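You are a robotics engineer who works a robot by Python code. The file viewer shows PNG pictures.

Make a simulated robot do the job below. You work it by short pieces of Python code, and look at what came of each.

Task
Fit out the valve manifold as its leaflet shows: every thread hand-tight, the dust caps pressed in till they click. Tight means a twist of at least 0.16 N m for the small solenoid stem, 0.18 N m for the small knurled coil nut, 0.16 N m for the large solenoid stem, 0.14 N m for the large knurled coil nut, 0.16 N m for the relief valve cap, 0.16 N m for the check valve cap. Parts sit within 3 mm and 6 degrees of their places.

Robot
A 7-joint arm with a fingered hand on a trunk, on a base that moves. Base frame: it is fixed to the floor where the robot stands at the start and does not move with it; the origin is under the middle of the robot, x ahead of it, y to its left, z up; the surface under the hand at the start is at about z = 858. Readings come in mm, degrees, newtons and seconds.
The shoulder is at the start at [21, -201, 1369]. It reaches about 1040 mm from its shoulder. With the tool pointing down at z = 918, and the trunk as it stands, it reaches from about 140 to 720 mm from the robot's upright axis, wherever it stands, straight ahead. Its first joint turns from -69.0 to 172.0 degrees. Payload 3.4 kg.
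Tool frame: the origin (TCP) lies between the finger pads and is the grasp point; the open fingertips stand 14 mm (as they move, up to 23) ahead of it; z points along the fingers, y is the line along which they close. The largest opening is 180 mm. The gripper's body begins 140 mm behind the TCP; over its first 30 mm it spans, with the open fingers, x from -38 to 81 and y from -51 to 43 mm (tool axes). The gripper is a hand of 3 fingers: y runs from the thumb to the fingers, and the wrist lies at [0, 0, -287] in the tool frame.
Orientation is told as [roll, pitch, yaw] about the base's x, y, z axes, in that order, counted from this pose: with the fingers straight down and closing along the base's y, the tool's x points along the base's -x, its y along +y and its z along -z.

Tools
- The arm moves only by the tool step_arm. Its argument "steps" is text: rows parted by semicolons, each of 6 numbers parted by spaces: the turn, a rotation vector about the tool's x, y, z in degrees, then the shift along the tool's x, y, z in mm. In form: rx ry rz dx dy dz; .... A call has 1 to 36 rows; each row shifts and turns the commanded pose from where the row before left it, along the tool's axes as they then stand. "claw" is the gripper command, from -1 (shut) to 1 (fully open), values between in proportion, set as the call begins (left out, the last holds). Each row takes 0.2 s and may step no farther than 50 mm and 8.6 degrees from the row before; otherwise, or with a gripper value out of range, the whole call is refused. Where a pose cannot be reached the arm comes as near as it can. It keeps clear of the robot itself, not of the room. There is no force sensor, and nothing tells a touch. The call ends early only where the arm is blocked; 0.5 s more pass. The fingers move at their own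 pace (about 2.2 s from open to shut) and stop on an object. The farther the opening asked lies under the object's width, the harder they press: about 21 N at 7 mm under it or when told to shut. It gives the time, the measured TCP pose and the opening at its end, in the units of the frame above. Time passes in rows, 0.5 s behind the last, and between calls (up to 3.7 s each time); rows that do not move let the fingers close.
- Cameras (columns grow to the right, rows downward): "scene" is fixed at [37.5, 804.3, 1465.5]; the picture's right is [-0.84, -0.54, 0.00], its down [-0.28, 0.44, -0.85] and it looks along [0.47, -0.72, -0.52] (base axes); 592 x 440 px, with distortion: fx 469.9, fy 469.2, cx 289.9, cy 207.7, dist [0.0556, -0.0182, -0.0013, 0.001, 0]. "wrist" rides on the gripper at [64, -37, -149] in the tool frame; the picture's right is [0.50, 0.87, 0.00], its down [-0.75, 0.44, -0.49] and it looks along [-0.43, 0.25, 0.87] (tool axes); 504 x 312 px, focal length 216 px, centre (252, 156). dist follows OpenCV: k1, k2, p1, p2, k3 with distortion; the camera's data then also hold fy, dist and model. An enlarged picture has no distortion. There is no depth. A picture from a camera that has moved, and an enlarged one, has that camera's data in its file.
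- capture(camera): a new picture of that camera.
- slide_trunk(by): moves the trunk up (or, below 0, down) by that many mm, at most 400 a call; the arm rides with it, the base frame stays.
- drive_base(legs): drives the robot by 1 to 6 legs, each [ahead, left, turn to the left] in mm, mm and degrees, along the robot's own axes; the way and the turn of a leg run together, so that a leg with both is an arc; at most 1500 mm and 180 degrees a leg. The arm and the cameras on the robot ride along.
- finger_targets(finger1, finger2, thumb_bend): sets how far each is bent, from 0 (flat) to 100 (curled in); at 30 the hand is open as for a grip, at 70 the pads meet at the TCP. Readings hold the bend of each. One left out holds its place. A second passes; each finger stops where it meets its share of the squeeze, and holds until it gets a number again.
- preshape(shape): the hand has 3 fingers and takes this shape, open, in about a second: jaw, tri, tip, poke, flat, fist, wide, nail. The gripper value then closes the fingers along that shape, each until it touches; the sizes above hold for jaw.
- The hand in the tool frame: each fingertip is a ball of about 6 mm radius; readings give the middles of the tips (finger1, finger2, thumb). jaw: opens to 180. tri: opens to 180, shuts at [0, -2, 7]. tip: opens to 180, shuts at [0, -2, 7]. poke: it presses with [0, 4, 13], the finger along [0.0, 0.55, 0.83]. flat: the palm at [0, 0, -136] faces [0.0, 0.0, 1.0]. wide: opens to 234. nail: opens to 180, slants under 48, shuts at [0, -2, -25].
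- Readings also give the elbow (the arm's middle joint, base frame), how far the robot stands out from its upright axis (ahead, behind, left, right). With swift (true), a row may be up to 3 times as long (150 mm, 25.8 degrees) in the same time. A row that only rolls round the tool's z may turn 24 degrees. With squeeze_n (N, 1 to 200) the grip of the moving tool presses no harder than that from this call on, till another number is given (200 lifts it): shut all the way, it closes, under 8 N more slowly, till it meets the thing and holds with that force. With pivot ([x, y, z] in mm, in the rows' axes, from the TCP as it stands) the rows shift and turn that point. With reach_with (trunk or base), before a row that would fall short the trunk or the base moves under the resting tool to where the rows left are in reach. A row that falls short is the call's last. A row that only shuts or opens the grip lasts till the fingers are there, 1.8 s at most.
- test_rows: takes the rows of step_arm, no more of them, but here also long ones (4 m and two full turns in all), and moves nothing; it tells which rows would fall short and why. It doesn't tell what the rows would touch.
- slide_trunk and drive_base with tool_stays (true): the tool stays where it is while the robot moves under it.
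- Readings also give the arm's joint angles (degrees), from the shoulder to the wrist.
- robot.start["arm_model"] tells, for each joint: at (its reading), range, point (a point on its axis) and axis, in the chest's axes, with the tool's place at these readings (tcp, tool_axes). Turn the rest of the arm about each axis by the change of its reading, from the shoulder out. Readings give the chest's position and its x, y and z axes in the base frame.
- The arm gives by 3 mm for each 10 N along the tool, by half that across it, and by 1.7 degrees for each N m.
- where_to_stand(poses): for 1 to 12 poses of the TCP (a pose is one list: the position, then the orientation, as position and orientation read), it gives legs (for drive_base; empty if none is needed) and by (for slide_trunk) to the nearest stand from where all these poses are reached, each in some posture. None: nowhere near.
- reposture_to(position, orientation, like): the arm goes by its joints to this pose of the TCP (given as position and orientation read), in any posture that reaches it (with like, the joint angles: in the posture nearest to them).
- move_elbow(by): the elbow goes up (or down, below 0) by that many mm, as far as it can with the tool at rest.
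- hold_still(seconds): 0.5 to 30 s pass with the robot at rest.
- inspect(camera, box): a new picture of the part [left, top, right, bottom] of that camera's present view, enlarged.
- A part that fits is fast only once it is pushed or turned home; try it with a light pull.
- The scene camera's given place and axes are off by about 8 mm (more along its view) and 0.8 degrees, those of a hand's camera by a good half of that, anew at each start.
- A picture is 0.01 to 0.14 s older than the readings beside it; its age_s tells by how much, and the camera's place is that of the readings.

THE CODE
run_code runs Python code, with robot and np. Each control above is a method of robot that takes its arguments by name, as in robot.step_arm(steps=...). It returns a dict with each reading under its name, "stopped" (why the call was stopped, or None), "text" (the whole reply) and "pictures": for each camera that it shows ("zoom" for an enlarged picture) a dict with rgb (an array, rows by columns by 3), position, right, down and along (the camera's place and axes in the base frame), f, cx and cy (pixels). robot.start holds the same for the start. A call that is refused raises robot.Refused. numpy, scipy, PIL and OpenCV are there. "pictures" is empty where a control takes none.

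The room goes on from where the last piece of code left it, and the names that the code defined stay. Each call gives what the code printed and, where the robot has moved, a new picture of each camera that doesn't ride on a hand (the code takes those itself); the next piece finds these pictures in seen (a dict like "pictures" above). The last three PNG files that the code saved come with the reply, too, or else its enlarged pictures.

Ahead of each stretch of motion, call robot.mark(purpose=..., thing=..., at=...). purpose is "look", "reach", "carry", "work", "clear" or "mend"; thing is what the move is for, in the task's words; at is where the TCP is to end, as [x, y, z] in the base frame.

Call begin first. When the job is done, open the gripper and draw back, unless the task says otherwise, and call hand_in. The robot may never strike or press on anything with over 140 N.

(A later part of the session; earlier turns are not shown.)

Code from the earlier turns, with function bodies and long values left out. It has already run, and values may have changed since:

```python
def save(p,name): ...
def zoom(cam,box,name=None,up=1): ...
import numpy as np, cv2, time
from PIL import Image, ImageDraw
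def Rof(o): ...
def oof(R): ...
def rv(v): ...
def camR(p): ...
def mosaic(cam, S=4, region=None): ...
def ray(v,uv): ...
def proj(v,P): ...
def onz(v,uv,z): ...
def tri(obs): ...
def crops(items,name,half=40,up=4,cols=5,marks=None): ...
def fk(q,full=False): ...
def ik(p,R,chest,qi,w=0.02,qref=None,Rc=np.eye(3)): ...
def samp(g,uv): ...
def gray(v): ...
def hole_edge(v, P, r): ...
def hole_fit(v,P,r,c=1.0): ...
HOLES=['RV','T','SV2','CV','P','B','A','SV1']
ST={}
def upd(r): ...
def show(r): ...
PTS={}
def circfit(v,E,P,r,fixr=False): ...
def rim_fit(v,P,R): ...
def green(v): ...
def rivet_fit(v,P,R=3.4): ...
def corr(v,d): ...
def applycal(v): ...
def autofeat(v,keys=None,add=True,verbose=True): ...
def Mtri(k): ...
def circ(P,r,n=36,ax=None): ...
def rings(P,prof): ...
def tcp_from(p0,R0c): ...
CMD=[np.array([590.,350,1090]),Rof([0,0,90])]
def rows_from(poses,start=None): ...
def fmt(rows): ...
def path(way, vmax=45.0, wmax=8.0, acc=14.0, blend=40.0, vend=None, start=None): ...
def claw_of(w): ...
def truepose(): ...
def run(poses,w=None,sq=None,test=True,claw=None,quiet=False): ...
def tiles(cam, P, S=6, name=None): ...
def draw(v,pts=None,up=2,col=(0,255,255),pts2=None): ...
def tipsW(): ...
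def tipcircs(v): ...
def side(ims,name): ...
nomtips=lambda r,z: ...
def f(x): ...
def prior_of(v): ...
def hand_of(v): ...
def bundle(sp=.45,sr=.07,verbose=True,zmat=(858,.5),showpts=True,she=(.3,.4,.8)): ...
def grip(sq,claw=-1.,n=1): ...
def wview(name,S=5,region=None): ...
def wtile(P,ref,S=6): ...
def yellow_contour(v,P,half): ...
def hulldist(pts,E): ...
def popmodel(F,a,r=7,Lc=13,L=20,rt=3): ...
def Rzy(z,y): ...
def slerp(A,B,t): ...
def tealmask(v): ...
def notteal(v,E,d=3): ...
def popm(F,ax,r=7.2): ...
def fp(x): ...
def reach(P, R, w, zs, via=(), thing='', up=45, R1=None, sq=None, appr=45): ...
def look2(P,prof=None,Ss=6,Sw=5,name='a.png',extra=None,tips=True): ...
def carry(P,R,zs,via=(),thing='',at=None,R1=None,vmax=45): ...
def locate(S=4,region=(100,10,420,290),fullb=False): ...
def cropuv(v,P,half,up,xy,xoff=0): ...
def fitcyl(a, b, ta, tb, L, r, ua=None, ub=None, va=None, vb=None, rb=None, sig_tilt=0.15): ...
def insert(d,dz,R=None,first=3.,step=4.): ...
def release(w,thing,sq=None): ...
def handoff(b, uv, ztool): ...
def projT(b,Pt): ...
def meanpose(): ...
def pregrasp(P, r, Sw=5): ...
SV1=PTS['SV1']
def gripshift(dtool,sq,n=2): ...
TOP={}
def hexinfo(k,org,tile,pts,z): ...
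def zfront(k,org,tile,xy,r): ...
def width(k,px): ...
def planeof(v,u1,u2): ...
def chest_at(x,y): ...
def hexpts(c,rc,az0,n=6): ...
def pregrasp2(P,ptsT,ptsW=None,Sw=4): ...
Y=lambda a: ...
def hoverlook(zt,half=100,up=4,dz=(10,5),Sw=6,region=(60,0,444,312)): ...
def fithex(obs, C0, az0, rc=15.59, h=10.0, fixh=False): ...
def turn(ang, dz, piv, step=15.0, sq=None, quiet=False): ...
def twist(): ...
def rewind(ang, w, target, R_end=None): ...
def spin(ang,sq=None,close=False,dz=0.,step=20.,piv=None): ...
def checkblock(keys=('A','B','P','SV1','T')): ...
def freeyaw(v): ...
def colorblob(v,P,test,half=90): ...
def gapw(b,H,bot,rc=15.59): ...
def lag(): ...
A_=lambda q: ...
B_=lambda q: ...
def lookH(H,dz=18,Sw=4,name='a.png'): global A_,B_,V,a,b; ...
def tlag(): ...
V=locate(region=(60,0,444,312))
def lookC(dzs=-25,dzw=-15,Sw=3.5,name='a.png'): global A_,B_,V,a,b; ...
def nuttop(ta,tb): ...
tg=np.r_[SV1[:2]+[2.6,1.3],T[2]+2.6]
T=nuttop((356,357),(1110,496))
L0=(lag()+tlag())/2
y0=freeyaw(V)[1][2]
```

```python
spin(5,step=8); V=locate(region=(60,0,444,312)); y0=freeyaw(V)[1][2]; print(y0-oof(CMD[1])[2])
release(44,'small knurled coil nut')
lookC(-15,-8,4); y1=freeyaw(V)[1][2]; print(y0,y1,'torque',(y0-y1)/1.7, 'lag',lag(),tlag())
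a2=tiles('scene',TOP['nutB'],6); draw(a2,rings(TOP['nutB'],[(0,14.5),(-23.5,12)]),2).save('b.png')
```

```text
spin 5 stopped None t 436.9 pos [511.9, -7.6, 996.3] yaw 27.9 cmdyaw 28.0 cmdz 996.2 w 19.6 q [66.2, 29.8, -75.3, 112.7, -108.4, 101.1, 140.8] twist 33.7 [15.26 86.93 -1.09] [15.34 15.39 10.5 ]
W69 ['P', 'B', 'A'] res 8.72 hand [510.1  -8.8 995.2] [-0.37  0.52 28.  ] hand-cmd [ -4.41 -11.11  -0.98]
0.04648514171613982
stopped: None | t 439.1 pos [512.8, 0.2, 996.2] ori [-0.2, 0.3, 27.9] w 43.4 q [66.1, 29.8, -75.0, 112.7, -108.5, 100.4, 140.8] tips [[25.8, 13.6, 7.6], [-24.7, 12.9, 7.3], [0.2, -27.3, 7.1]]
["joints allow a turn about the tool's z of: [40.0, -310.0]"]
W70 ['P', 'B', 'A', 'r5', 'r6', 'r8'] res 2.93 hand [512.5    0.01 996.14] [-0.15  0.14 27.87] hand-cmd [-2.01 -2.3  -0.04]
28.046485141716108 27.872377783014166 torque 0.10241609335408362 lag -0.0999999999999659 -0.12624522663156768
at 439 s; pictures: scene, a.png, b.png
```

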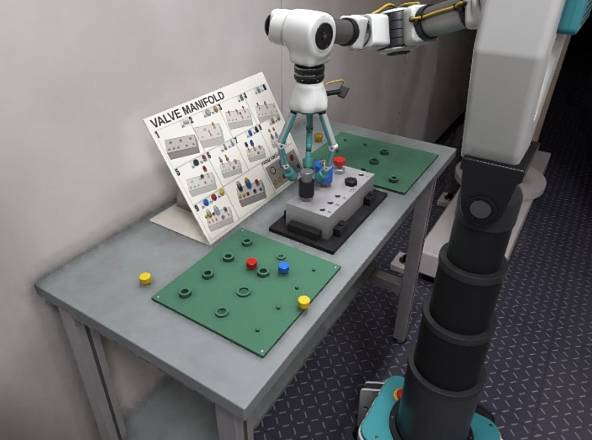

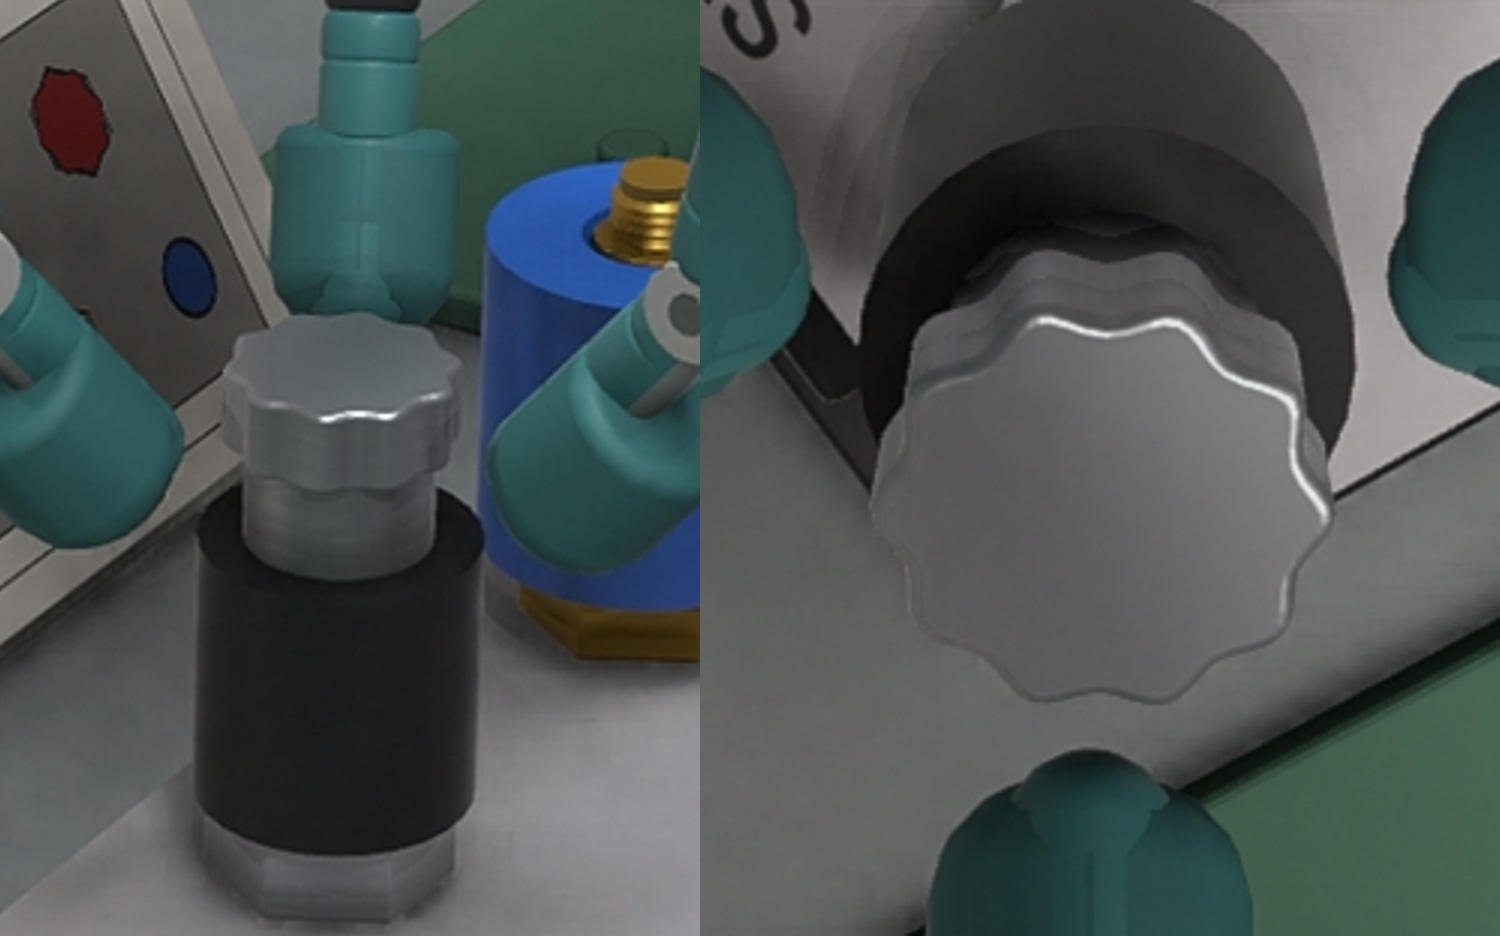

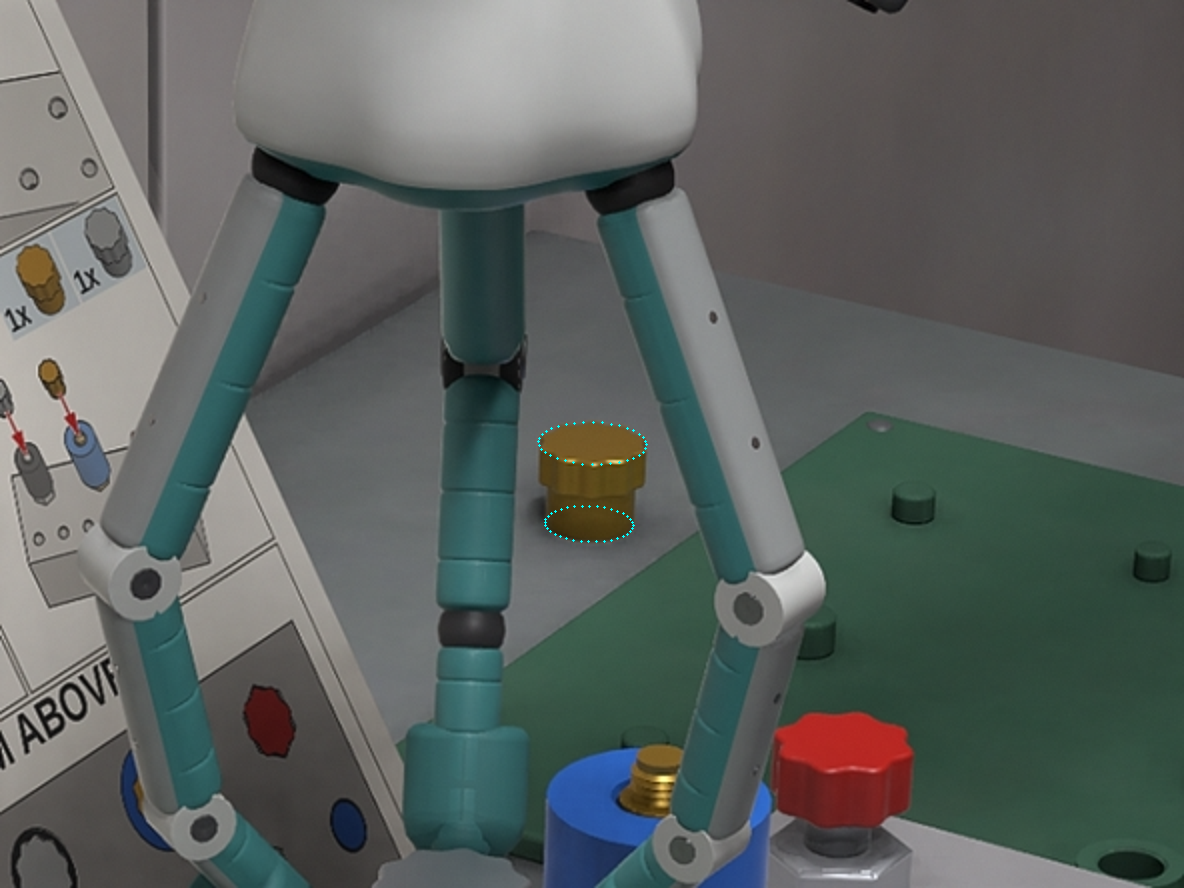

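```python
s_=checkblock(('A','B','P','T'))
P=np.r_[TOP['nutB'][:2]+[2.2,2.8],TOP['nutB'][2]+2.4]
reach(P,Y(30),44,935,thing='large knurled coil nut',appr=55,via=[((CMD[0][0],CMD[0][1],1040),Y(28)),((560,-260,1030),Y(30))])
a,b,zt=pregrasp2(TOP['nutB'],circ([0,0,0],14.5),None,Sw=4)
```

```text
A [0.29 0.6 ] sd 0.12 | B [0.23 0.58] sd 0.11 | P [0.18 0.56] sd 0.12 | T [0.05 0.36] sd 0.13 | 
stopped: None | t 444.0 pos [735.5, -437.6, 876.7] ori [-0.2, -0.1, 29.7] w 43.4 q [61.7, 52.3, -70.5, 54.0, -102.2, 77.0, 60.7] tips [[25.8, 13.6, 7.6], [-24.7, 12.9, 7.3], [0.2, -27.3, 7.1]]
["joints allow a turn about the tool's z of: [110.0, -230.0]"]
  true [ 736.38 -437.26  876.28] [-0.19 -0.   29.8 ] true-cmd [-2.78 -1.28  0.54] [-0.16 -0.1  -0.2 ]
top at tool z 3.144668789688012
centre px [516.83 320.94] mm/px(2x) ~0.096
at 444 s; pictures: scene, a.png
```

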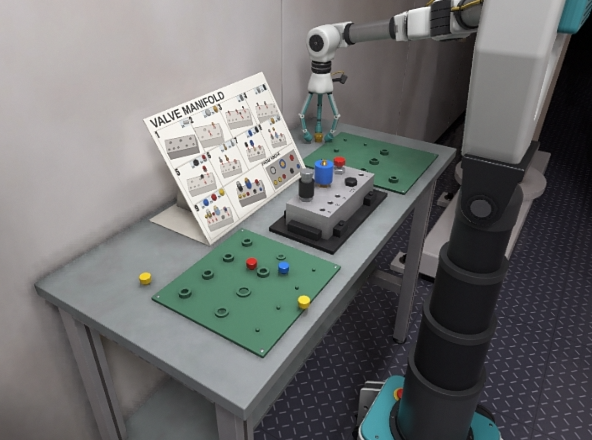

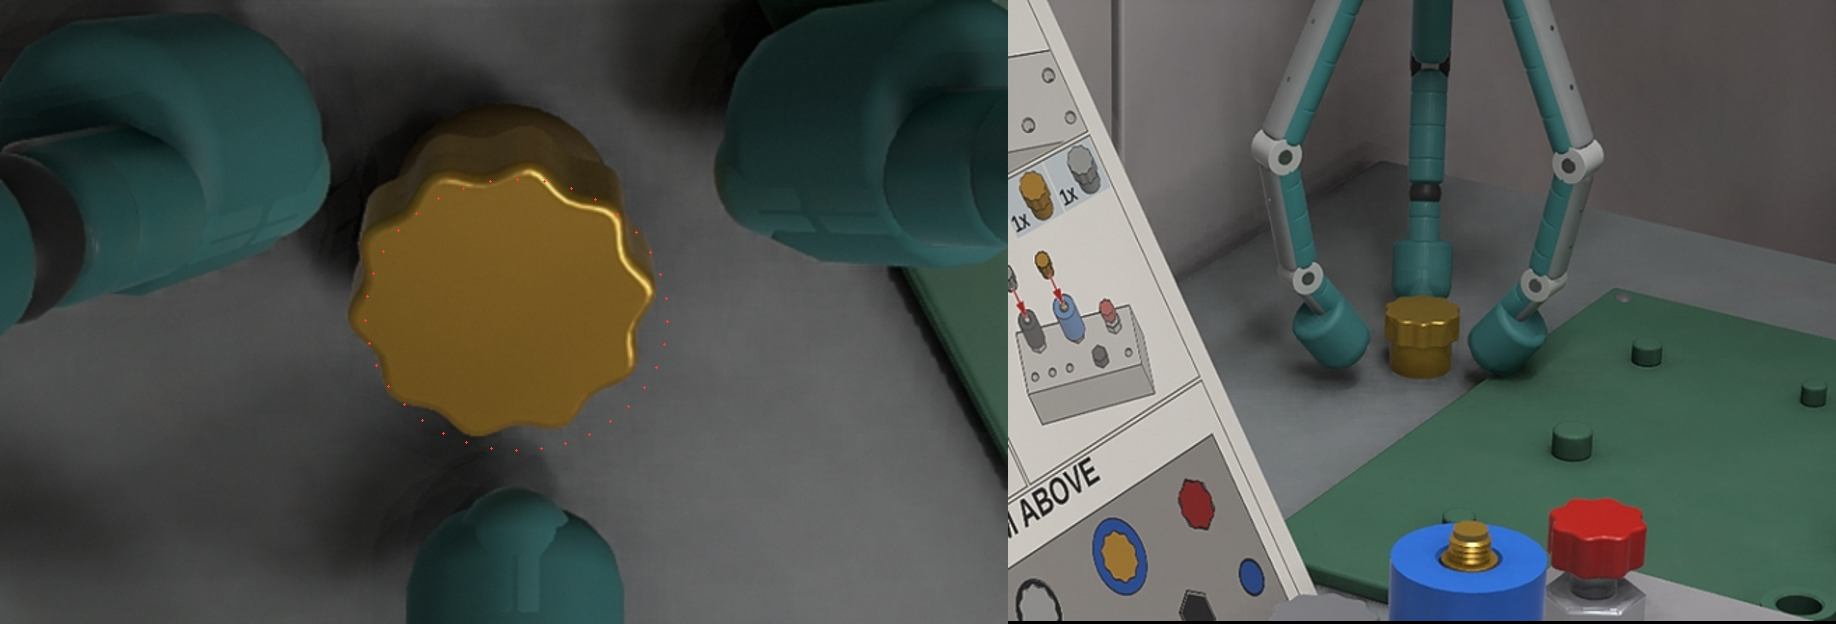

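```python
def shiftblock(dx0,dy0,rot):
    for k in HOLES:
        p=PTS[k]; p[0]+=dx0-np.radians(rot)*(p[1]+80); p[1]+=dy0+np.radians(rot)*(p[0]-460)
PTS0={k:PTS[k].copy() for k in HOLES}
shiftblock(.2,.48,-.11); SV1,SV2,RV,CV=[PTS[k] for k in ('SV1','SV2','RV','CV')]; print(SV1,SV2)
o=handoff(b,np.array((501,307))/2,zt+.5); print(o)
gripshift([o[0],o[1],0.9],7,n=2); print(twist())
a,b,zt=pregrasp2(TOP['nutB'],circ([0,0,0],14.5),None,Sw=4); Image.open('a.png').save('b.png')
assert 22<ST['gripper_width']<31
robot.mark(purpose='carry',thing='large knurled coil nut',at=[float(SV2[0]),float(SV2[1]),1006.])
T0=SV2[:2]+[3.2,1.3]
way=[(np.r_[CMD[0][:2],925],Y(35)),((640,-370,1000),Y(110)),((545,-210,1048),Y(205)),((T0[0],T0[1],1046),Y(270)),((T0[0],T0[1],1020.),Y(270))]
ps=path(way,wmax=8.4,blend=30,vend=5); print(len(ps))
run(ps,claw=-1,sq=14); print(twist())
lookC(-22,-12,4)
```

```text
[512.66   1.64 921.86] [513.75 -78.36 921.86]
[ 0.31 -1.94  3.64]
stopped: None | t 445.2 pos [737.6, -439.5, 875.8] ori [-0.1, 0.0, 29.8] w 26.2 q [61.7, 52.1, -70.5, 53.3, -102.2, 76.9, 60.1] tips [[15.5, 9.8, 7.1], [-16.1, 9.0, 7.8], [0.3, -19.7, 6.5]]
["joints allow a turn about the tool's z of: [110.0, -230.0]"]
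(np.float64(1.3234822182846908), array([2.3 , 0.79, 0.87]), array([18.34, 18.44, 19.7 ]))
top at tool z 2.3085998727138985
centre px [492.   303.25] mm/px(2x) ~0.096
33
stopped: None | t 452.8 pos [514.8, -77.8, 1019.2] ori [-0.1, 0.0, -90.1] w 26.5 q [73.9, 43.5, -80.2, 118.2, -101.2, 94.4, -106.4] tips [[16.4, 9.4, 7.3], [-14.9, 8.2, 6.5], [0.1, -19.1, 5.2]]
["joints allow a turn about the tool's z of: [280.0, -60.0]"]
  true [ 514.41  -79.77 1019.28] [ -0.2   -0.01 -90.24] true-cmd [-2.54 -2.71 -0.72] [-0.01  0.2  -0.24]
(np.float64(0.43149821318613135), array([-0.18,  1.17,  0.3 ]), array([18.9 , 17.01, 19.1 ]))
W71 ['P', 'B', 'r3', 'r4'] res 2.14 hand [ 514.06  -78.02 1019.2 ] [ -0.17   0.01 -90.17] hand-cmd [-2.88 -0.96 -0.8 ]
at 453 s; pictures: scene, b.png, a.png
```

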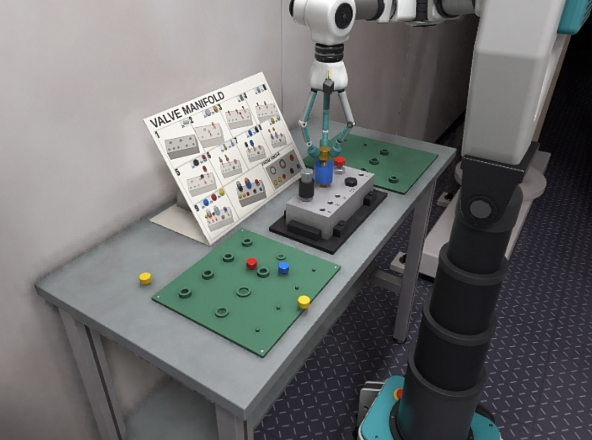

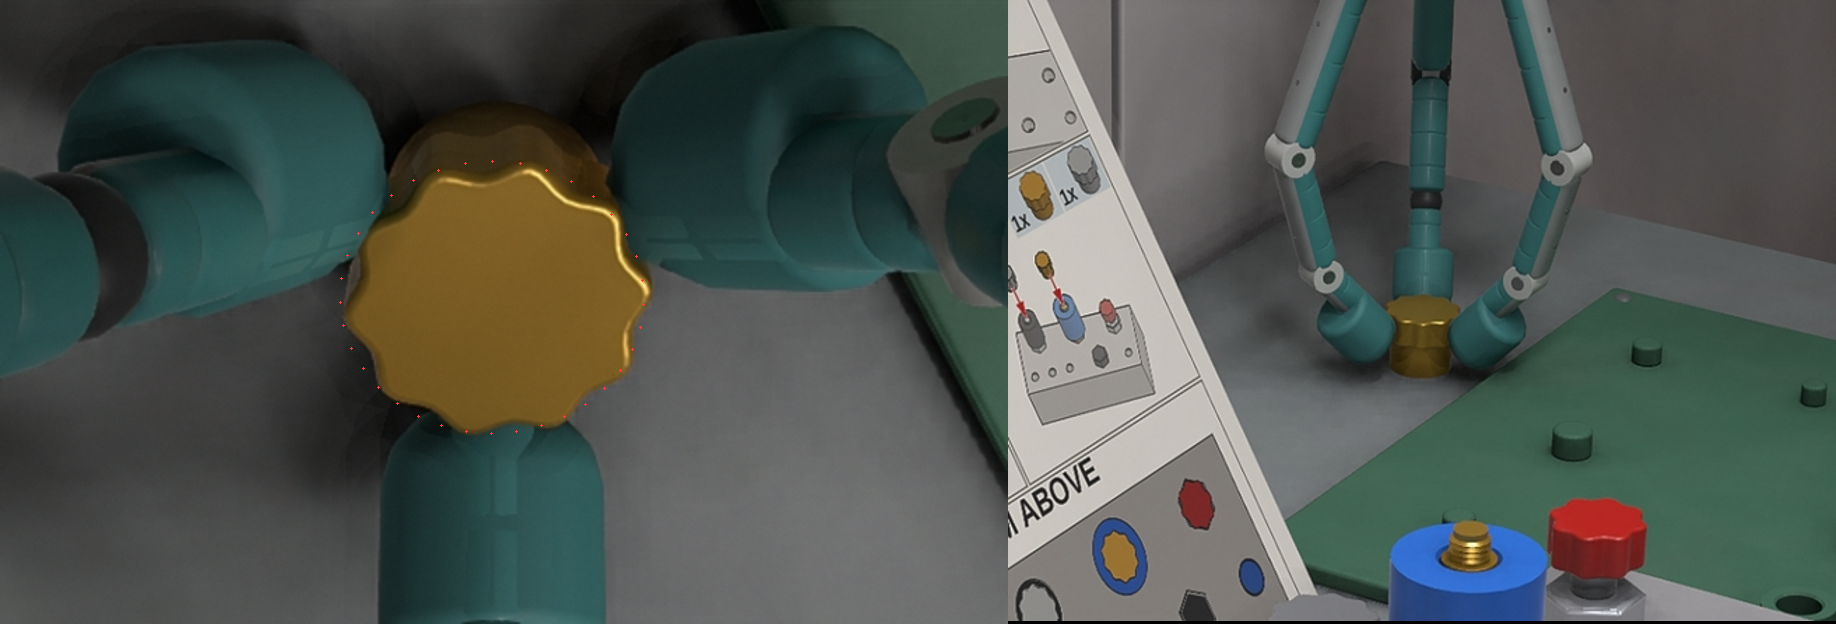

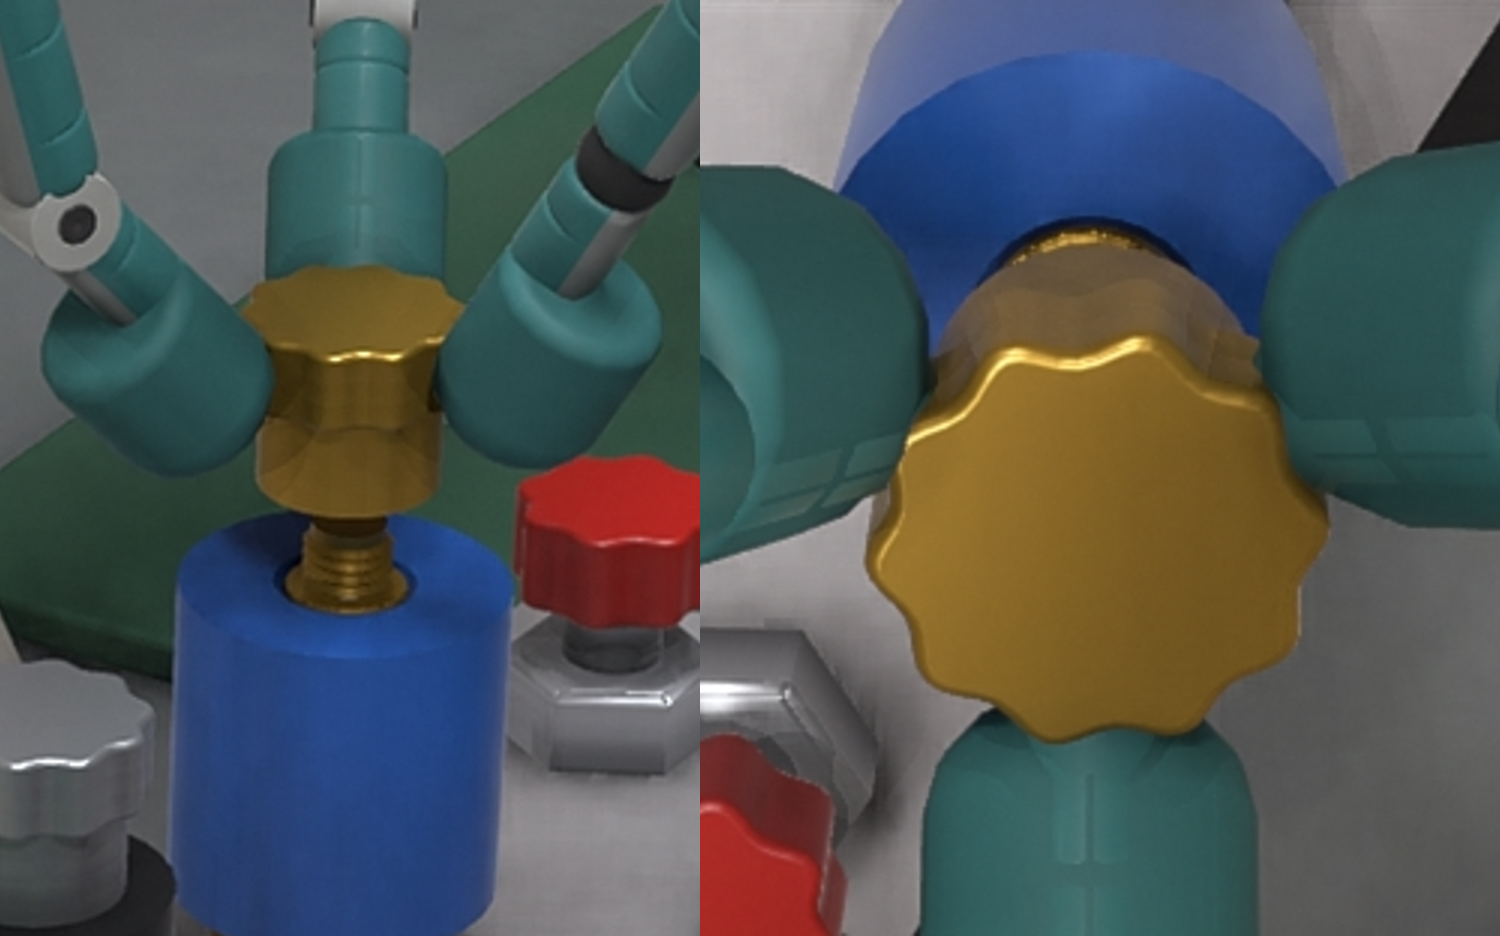

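```python
T,ax=fitcyl(a,b,A_((355,313)),B_((1099.6,546)),23.0,14.5,ua=A_((347.5,0))[0],ub=B_((1098,0))[0],va=A_((0,517))[1],vb=B_((0,247))[1],rb=12)
Bc=T+ax*23.; d=SV2-Bc; pv=ST['true'][1].T@(T-ST['true'][0]); print('d',d, SV2-T, 'tool',pv)
print('stem shoulder px',proj(a,SV2+[0,0,56.5])*3-(A_((0,0))*3), 'coil top',proj(b,circ(SV2+[0,0,55.8],22,90)).min(0)*3+[344,0],proj(b,SV2+[0,0,55.8])*3+[344,0])
assert np.linalg.norm(d[:2])<2
insert(d[:2],Bc[2]-983.3+3,first=4.,step=3.5); print(twist())
lookC(-15,-8,4)
```

```text
top [ 514.    -77.24 1016.92] bottom [514.15 -77.67 993.93] tilt 1.1 [ 0.01 -0.02 -1.  ] res 0.17
d [ -0.4   -0.69 -72.06] [ -0.25  -1.13 -95.06] tool [ 0.78 -0.06  2.28]
stem shoulder px [347.23 580.77] coil top [801.83  44.69] [1087.89  328.7 ]
stopped: None | t 454.1 pos [514.6, -78.2, 1008.9] ori [0.0, 0.0, -90.2] w 26.5 q [73.0, 43.5, -80.8, 118.0, -102.5, 93.7, -106.6] tips [[16.4, 9.4, 7.3], [-14.9, 8.2, 6.5], [0.1, -19.1, 5.2]]
["joints allow a turn about the tool's z of: [280.0, -60.0]"]
  true [ 515.84  -79.63 1007.61] [  0.06  -0.07 -90.1 ] true-cmd [-0.71 -1.88  1.24] [-0.07 -0.06 -0.1 ]
(np.float64(0.43149821318613135), array([-0.18,  1.17,  0.3 ]), array([18.9 , 17.01, 19.1 ]))
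W72 ['P', 'B'] res 2.54 hand [ 514.26  -78.81 1008.08] [ -0.03  -0.04 -90.11] hand-cmd [-2.28 -1.06  1.71]
at 454 s; pictures: scene, a.png
```

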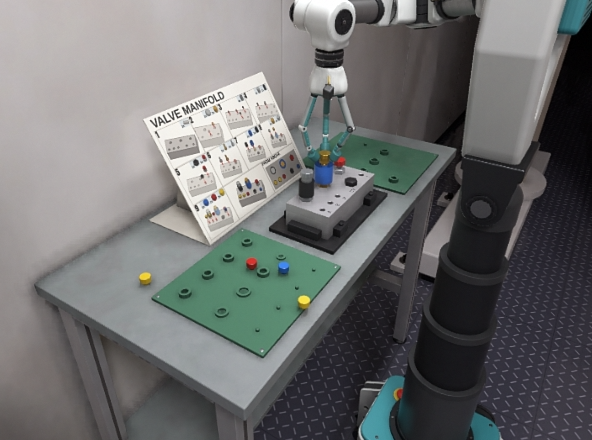

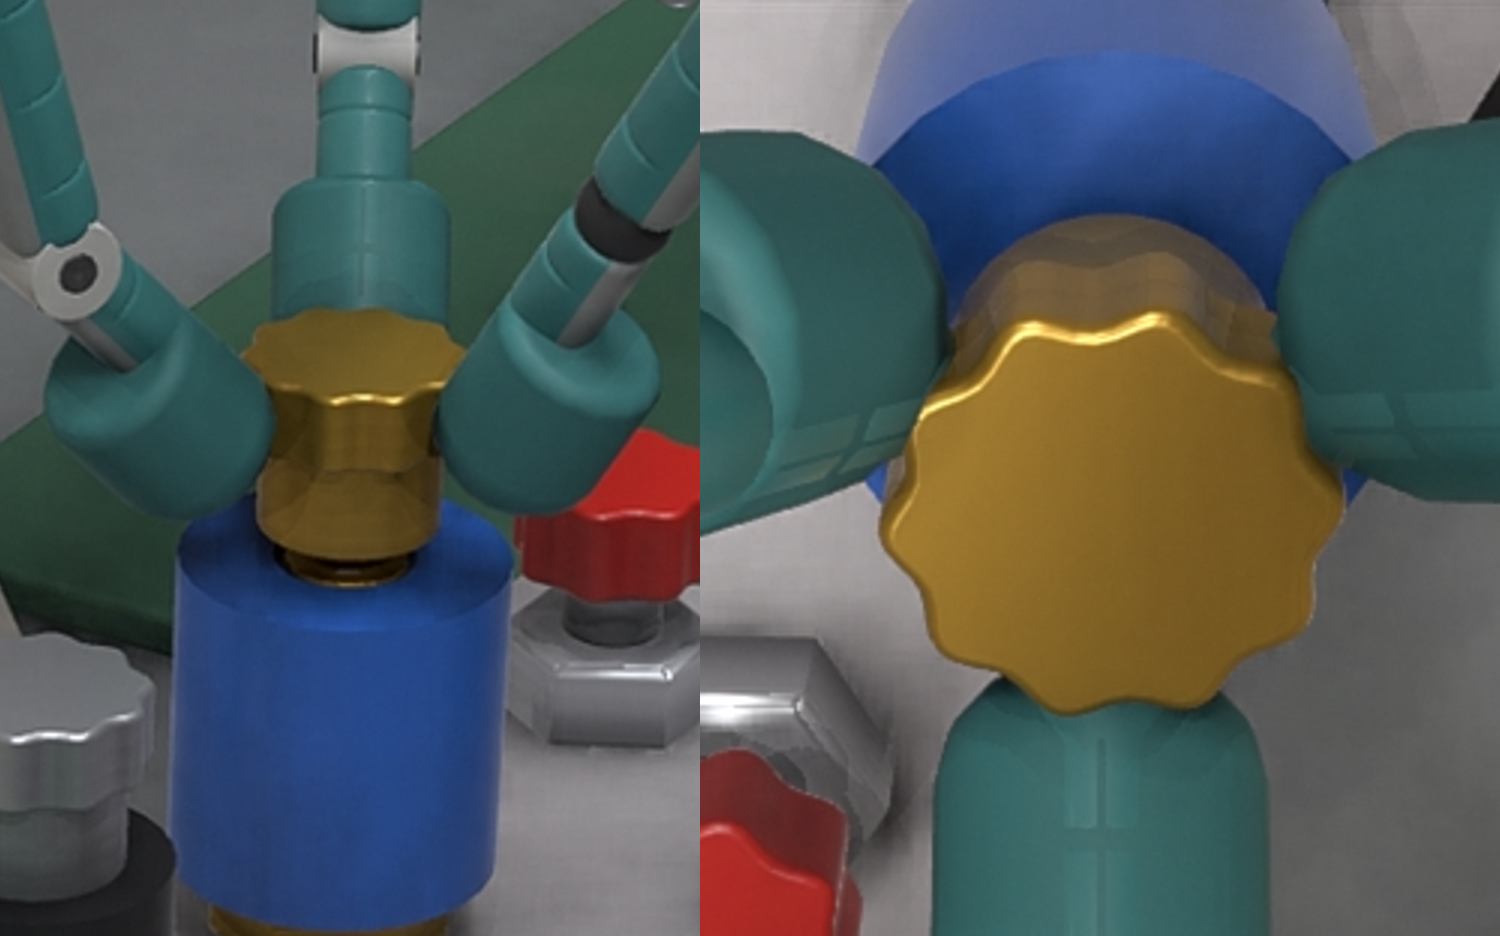

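```python
nuttop((356,356),(1113,519))
robot.mark(purpose='work',thing='large knurled coil nut',at=[float(SV2[0]),float(SV2[1]),1004.])
spin(278,sq=14,dz=0.6,piv=np.array([.6,-.3])); print('lag',lag())
lookC(-15,-8,4)
```

```text
nut top [ 513.68  -78.02 1006.95] miss 0.02
spin 278 stopped None t 457.9 pos [515.2, -76.8, 1005.4] yaw -7.9 cmdyaw -8.0 cmdz 1005.8 w 26.9 q [58.4, 40.9, -63.6, 118.2, -109.3, 104.4, 167.4] twist 2.2 [-0.18  6.41  0.3 ] [18.9  17.24 19.1 ]
lag 0.09999999999999432
W73 ['T', 'P', 'B', 'A', 'r6'] res 2.01 hand [ 514.56  -77.67 1006.87] [ 0.14  0.03 -7.87] hand-cmd [-2.33 -0.73  1.1 ]
at 458 s; pictures: scene, a.png
```

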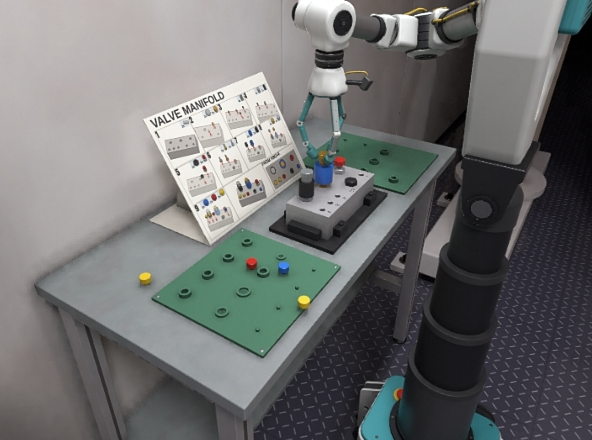

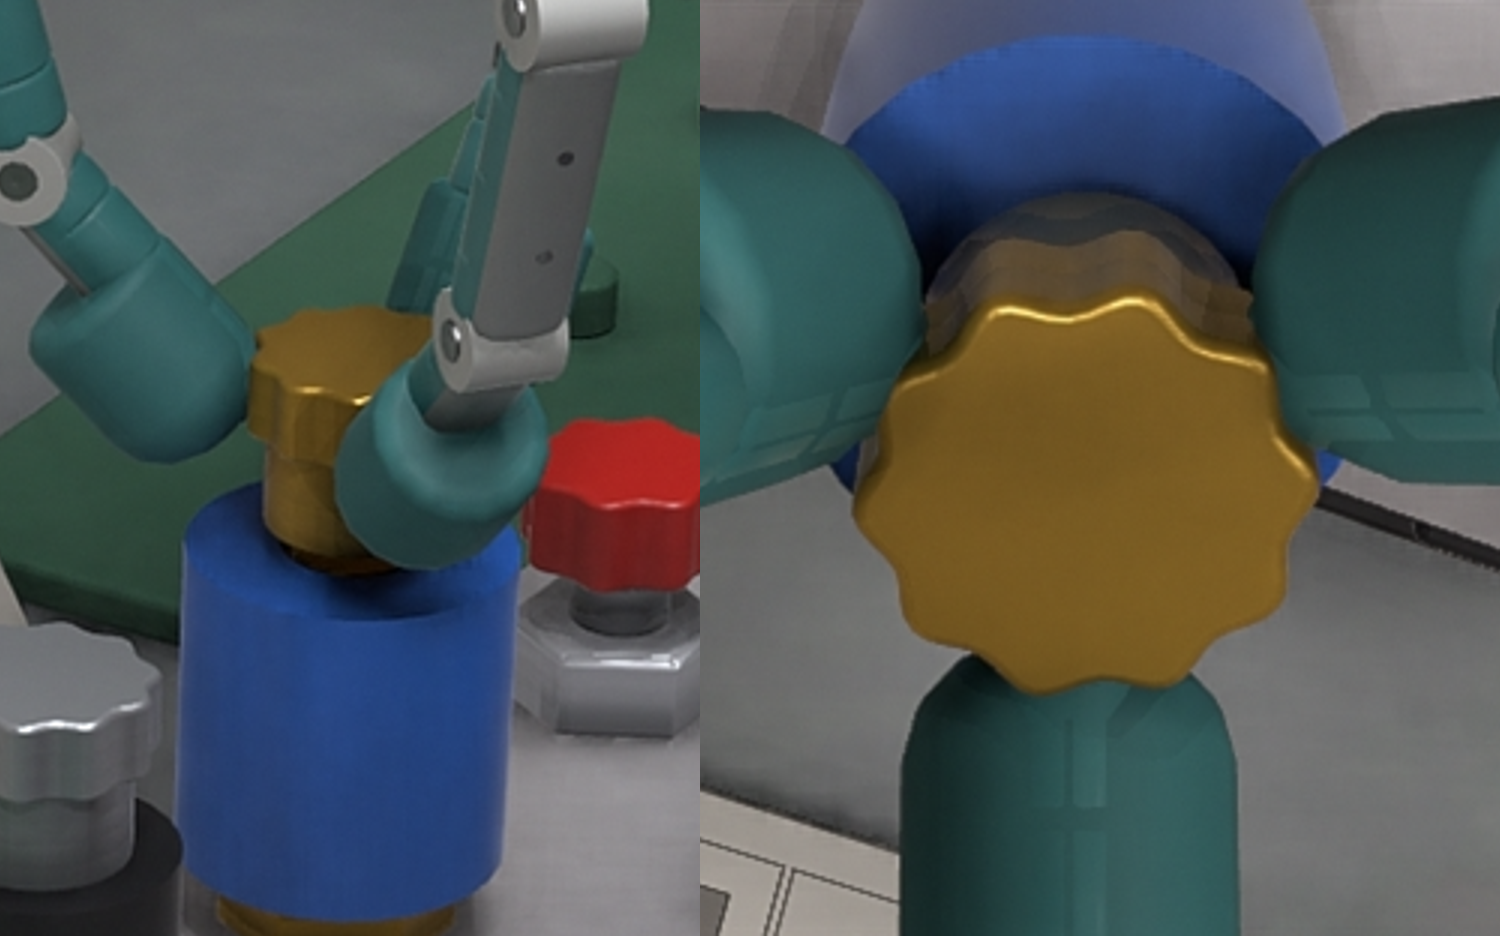

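```python
T=nuttop((363,353),(1087,497))
rewind(324,40,np.r_[SV2[:2]+[2.3,1.0],T[2]+2.5])
spin(324,sq=14,close=True,dz=.7); print('lag',lag())
lookC(-15,-8,4)
```

```text
nut top [ 513.62  -78.2  1005.67] miss 0.06
stopped: None | t 462.8 pos [514.8, -77.3, 1005.6] ori [0.0, 0.0, -43.9] w 40.6 q [79.4, 43.9, -88.4, 118.0, -99.7, 88.7, -151.7] tips [[22.9, 13.0, 7.0], [-23.0, 13.1, 6.4], [-0.5, -26.0, 6.4]]
["joints allow a turn about the tool's z of: [330.0, -20.0]"]
spin 324 stopped None t 468.0 pos [515.3, -77.8, 1004.8] yaw -8.0 cmdyaw -8.0 cmdz 1007.5 w 27.9 q [58.9, 41.3, -64.3, 118.6, -109.0, 103.9, 168.0] twist -0.0 [-1.34 -0.45  1.75] [18.35 17.17 19.61]
lag 0.0
W74 ['T', 'P', 'B', 'A', 'r5', 'r6'] res 3.31 hand [ 513.96  -78.6  1005.22] [ 0.09 -0.06 -8.08] hand-cmd [-2.08 -1.24 -2.25]
at 468 s; pictures: scene, a.png
```

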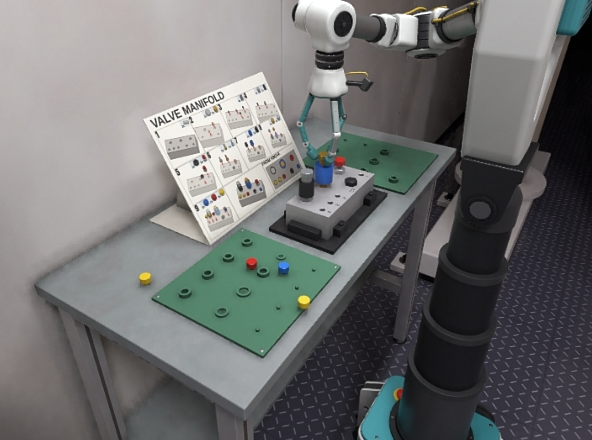

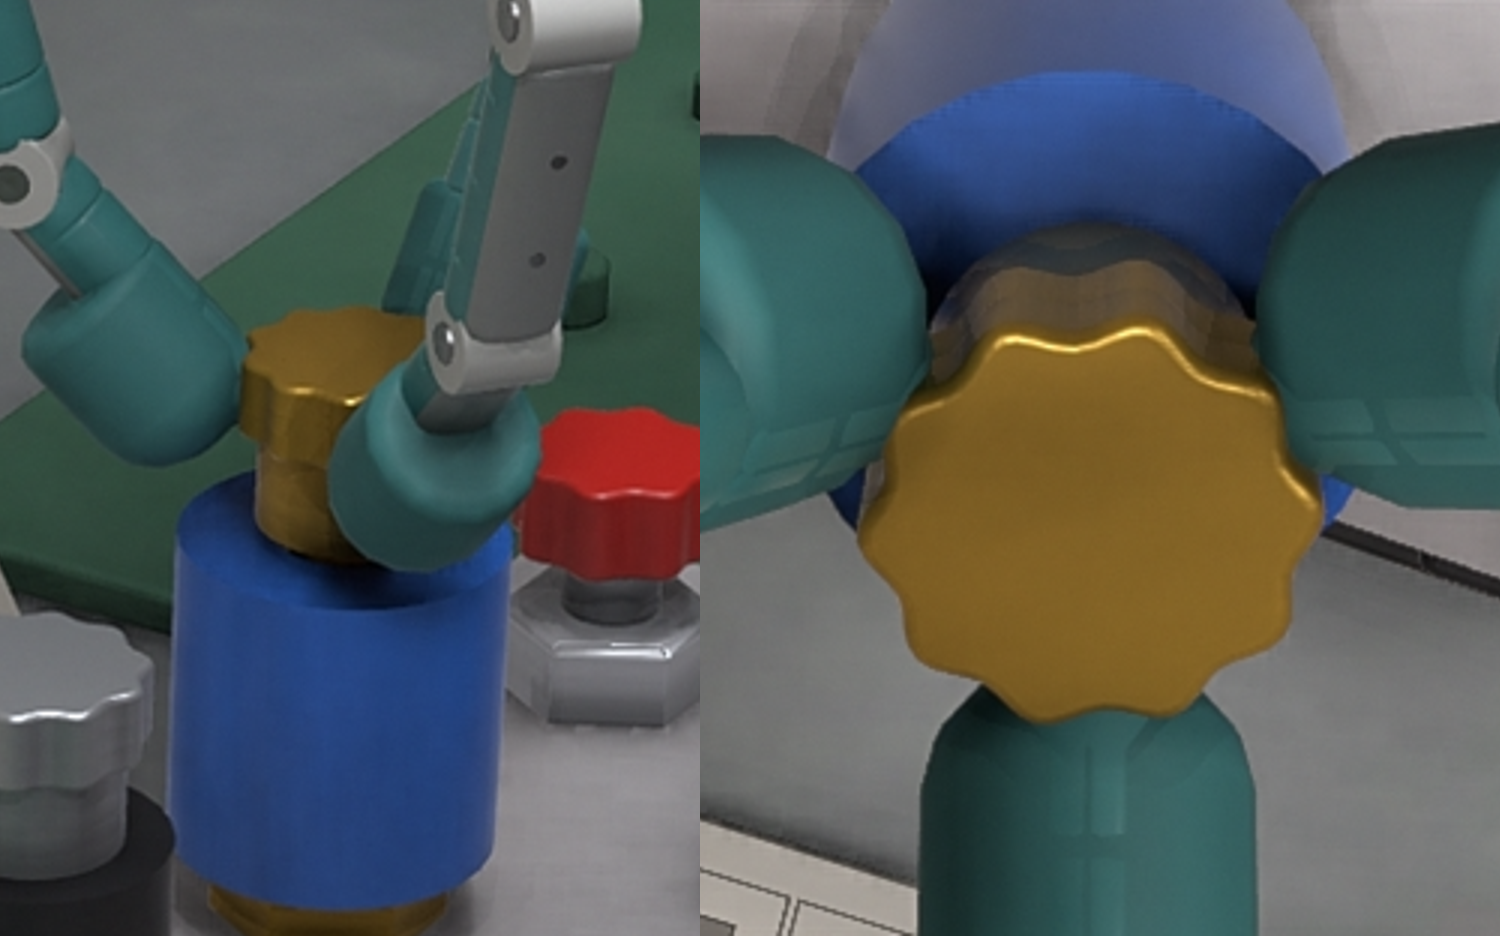

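```python
T=nuttop((355,355),(1092,527))
rewind(324,40,np.r_[SV2[:2]+[2.1,1.1],T[2]+3.6])
spin(324,sq=14,close=True,dz=.6); print('lag',lag())
lookC(-15,-8,4)
```

```text
nut top [ 513.62  -78.3  1003.99] miss 0.06
stopped: None | t 472.9 pos [514.5, -79.1, 1006.9] ori [0.1, 0.1, -44.2] w 40.6 q [78.5, 43.9, -87.7, 118.1, -100.3, 88.9, -151.5] tips [[22.8, 12.5, 7.1], [-23.4, 13.7, 7.0], [-0.3, -27.3, 7.2]]
["joints allow a turn about the tool's z of: [330.0, -20.0]"]
spin 324 stopped None t 478.1 pos [512.7, -78.3, 1004.8] yaw -8.4 cmdyaw -8.0 cmdz 1007.0 w 27.0 q [58.3, 40.6, -63.9, 118.3, -109.6, 104.7, 168.2] twist -0.7 [-3.13  1.85 -0.92] [17.04 17.81 18.7 ]
lag -0.4000000000000057
W75 ['T', 'P', 'B', 'A', 'r5'] res 1.69 hand [ 513.06  -78.05 1004.69] [-0.18  0.08 -8.29] hand-cmd [-2.79 -0.79 -2.3 ]
at 478 s; pictures: scene, a.png
```

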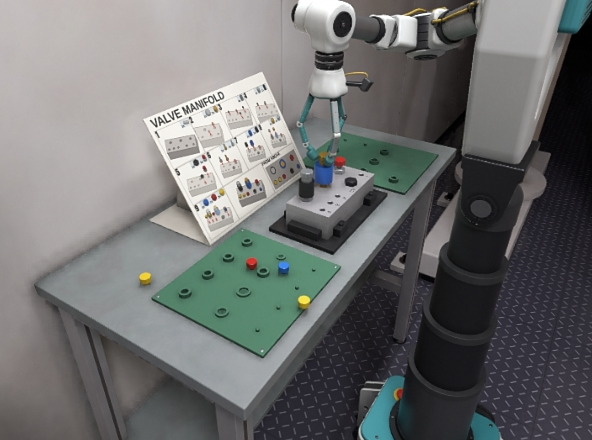

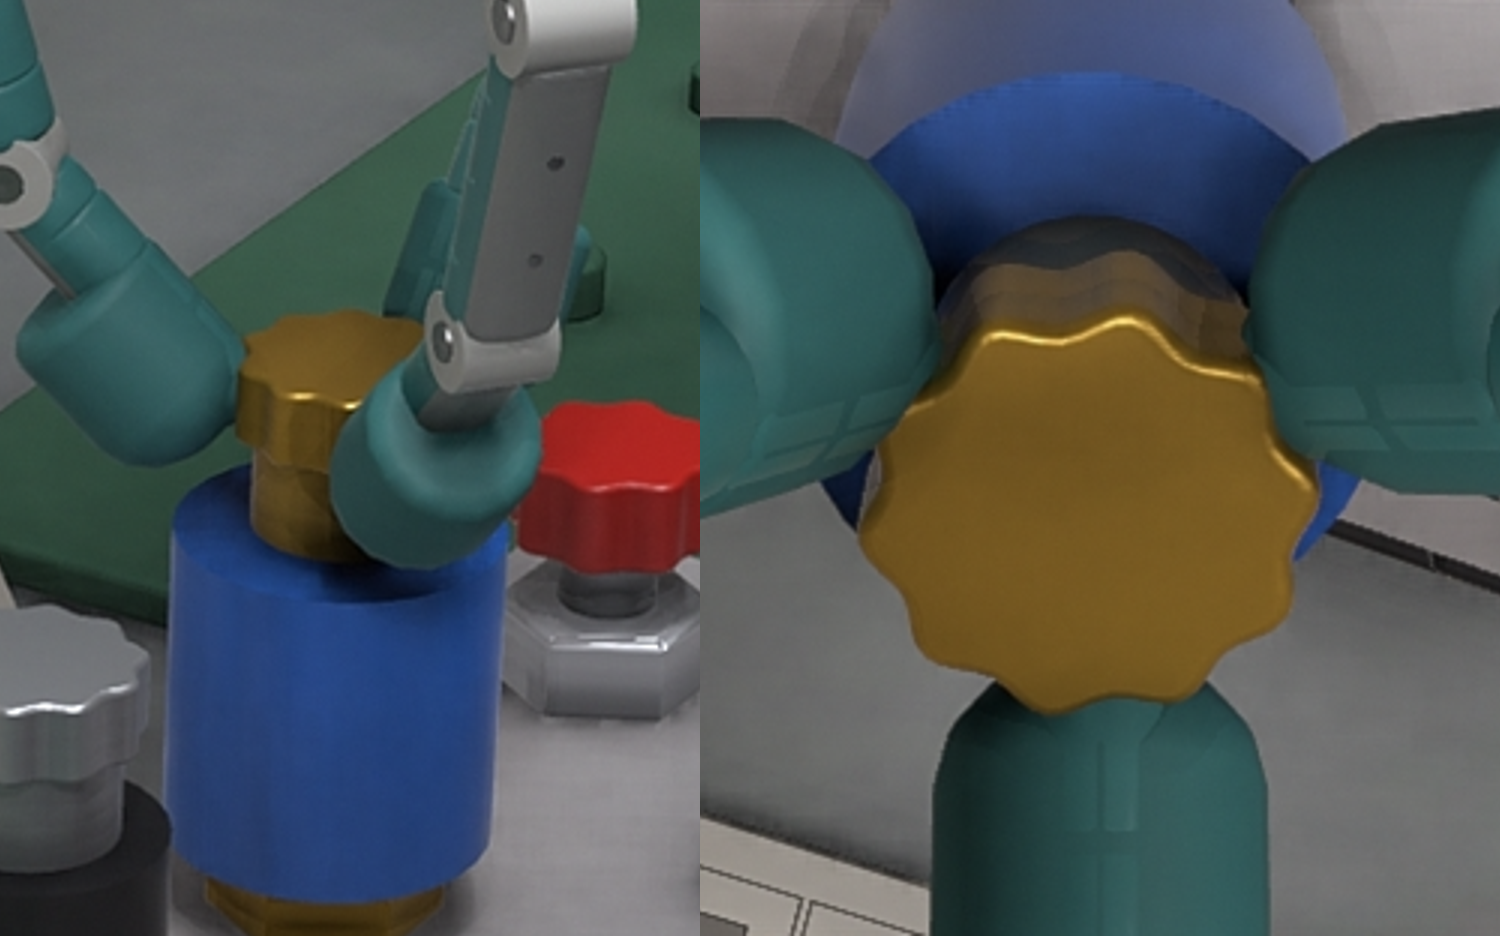

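```python
T=nuttop((351,358),(1090,519))
rewind(288,40,np.r_[SV2[:2]+[2.4,1.0],T[2]+3.8]); L0=(lag()+tlag())/2; print('free lag',L0)
spin(135,sq=17,close=True,dz=.3); print('lag',lag(),tlag())
for i in range(4):
    if twist()[0]<-4 or (lag()+tlag())/2>L0+.33: break
    spin(26); print('lag',lag(),tlag())
lookC(-15,-8,4); y0=freeyaw(V)[1][2]; print(y0-oof(CMD[1])[2])
```

```text
nut top [ 513.68  -78.33 1002.57] miss 0.02
stopped: None | t 482.8 pos [515.4, -79.2, 1005.5] ori [0.1, 0.1, -80.1] w 39.0 q [76.8, 44.0, -86.0, 118.0, -101.1, 89.8, -116.1] tips [[23.2, 13.5, 6.8], [-22.1, 13.1, 6.6], [-0.1, -25.8, 8.8]]
["joints allow a turn about the tool's z of: [290.0, -50.0]"]
free lag -0.06836658006233165
spin 135 stopped None t 486.4 pos [516.0, -79.7, 1004.5] yaw 144.9 cmdyaw 145.0 cmdz 1006.1 w 25.0 q [69.2, 43.3, -77.0, 117.9, -104.2, 95.7, 17.6] twist 1.7 [1.72 1.29 1.96] [16.93 19.15 17.51]
lag -0.09999999999999432 -0.23336322055976666
spin 26 stopped None t 487.6 pos [515.6, -79.6, 1004.4] yaw 119.0 cmdyaw 119.0 cmdz 1006.1 w 24.8 q [68.6, 43.0, -76.1, 118.0, -104.5, 96.7, 43.6] twist 0.9 [-0.66  1.29  1.96] [17.55 19.15 17.51]
lag 0.0 -0.17054791544120462
spin 26 stopped None t 488.8 pos [514.4, -78.1, 1004.4] yaw 93.1 cmdyaw 93.0 cmdz 1006.1 w 25.1 q [66.5, 42.8, -73.7, 118.0, -105.1, 98.0, 68.8] twist -6.8 [-9.78 -9.63 -0.91] [18.22 16.62 18.8 ]
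lag 0.10000000000002274 0.11912027264253311
W76 ['T', 'P', 'r7'] res 1.69 hand [ 513.39  -78.05 1003.89] [ 0.22 -0.09 93.1 ] hand-cmd [-2.76 -0.69 -2.18]
0.10094219475534771
at 489 s; pictures: scene, a.png
```

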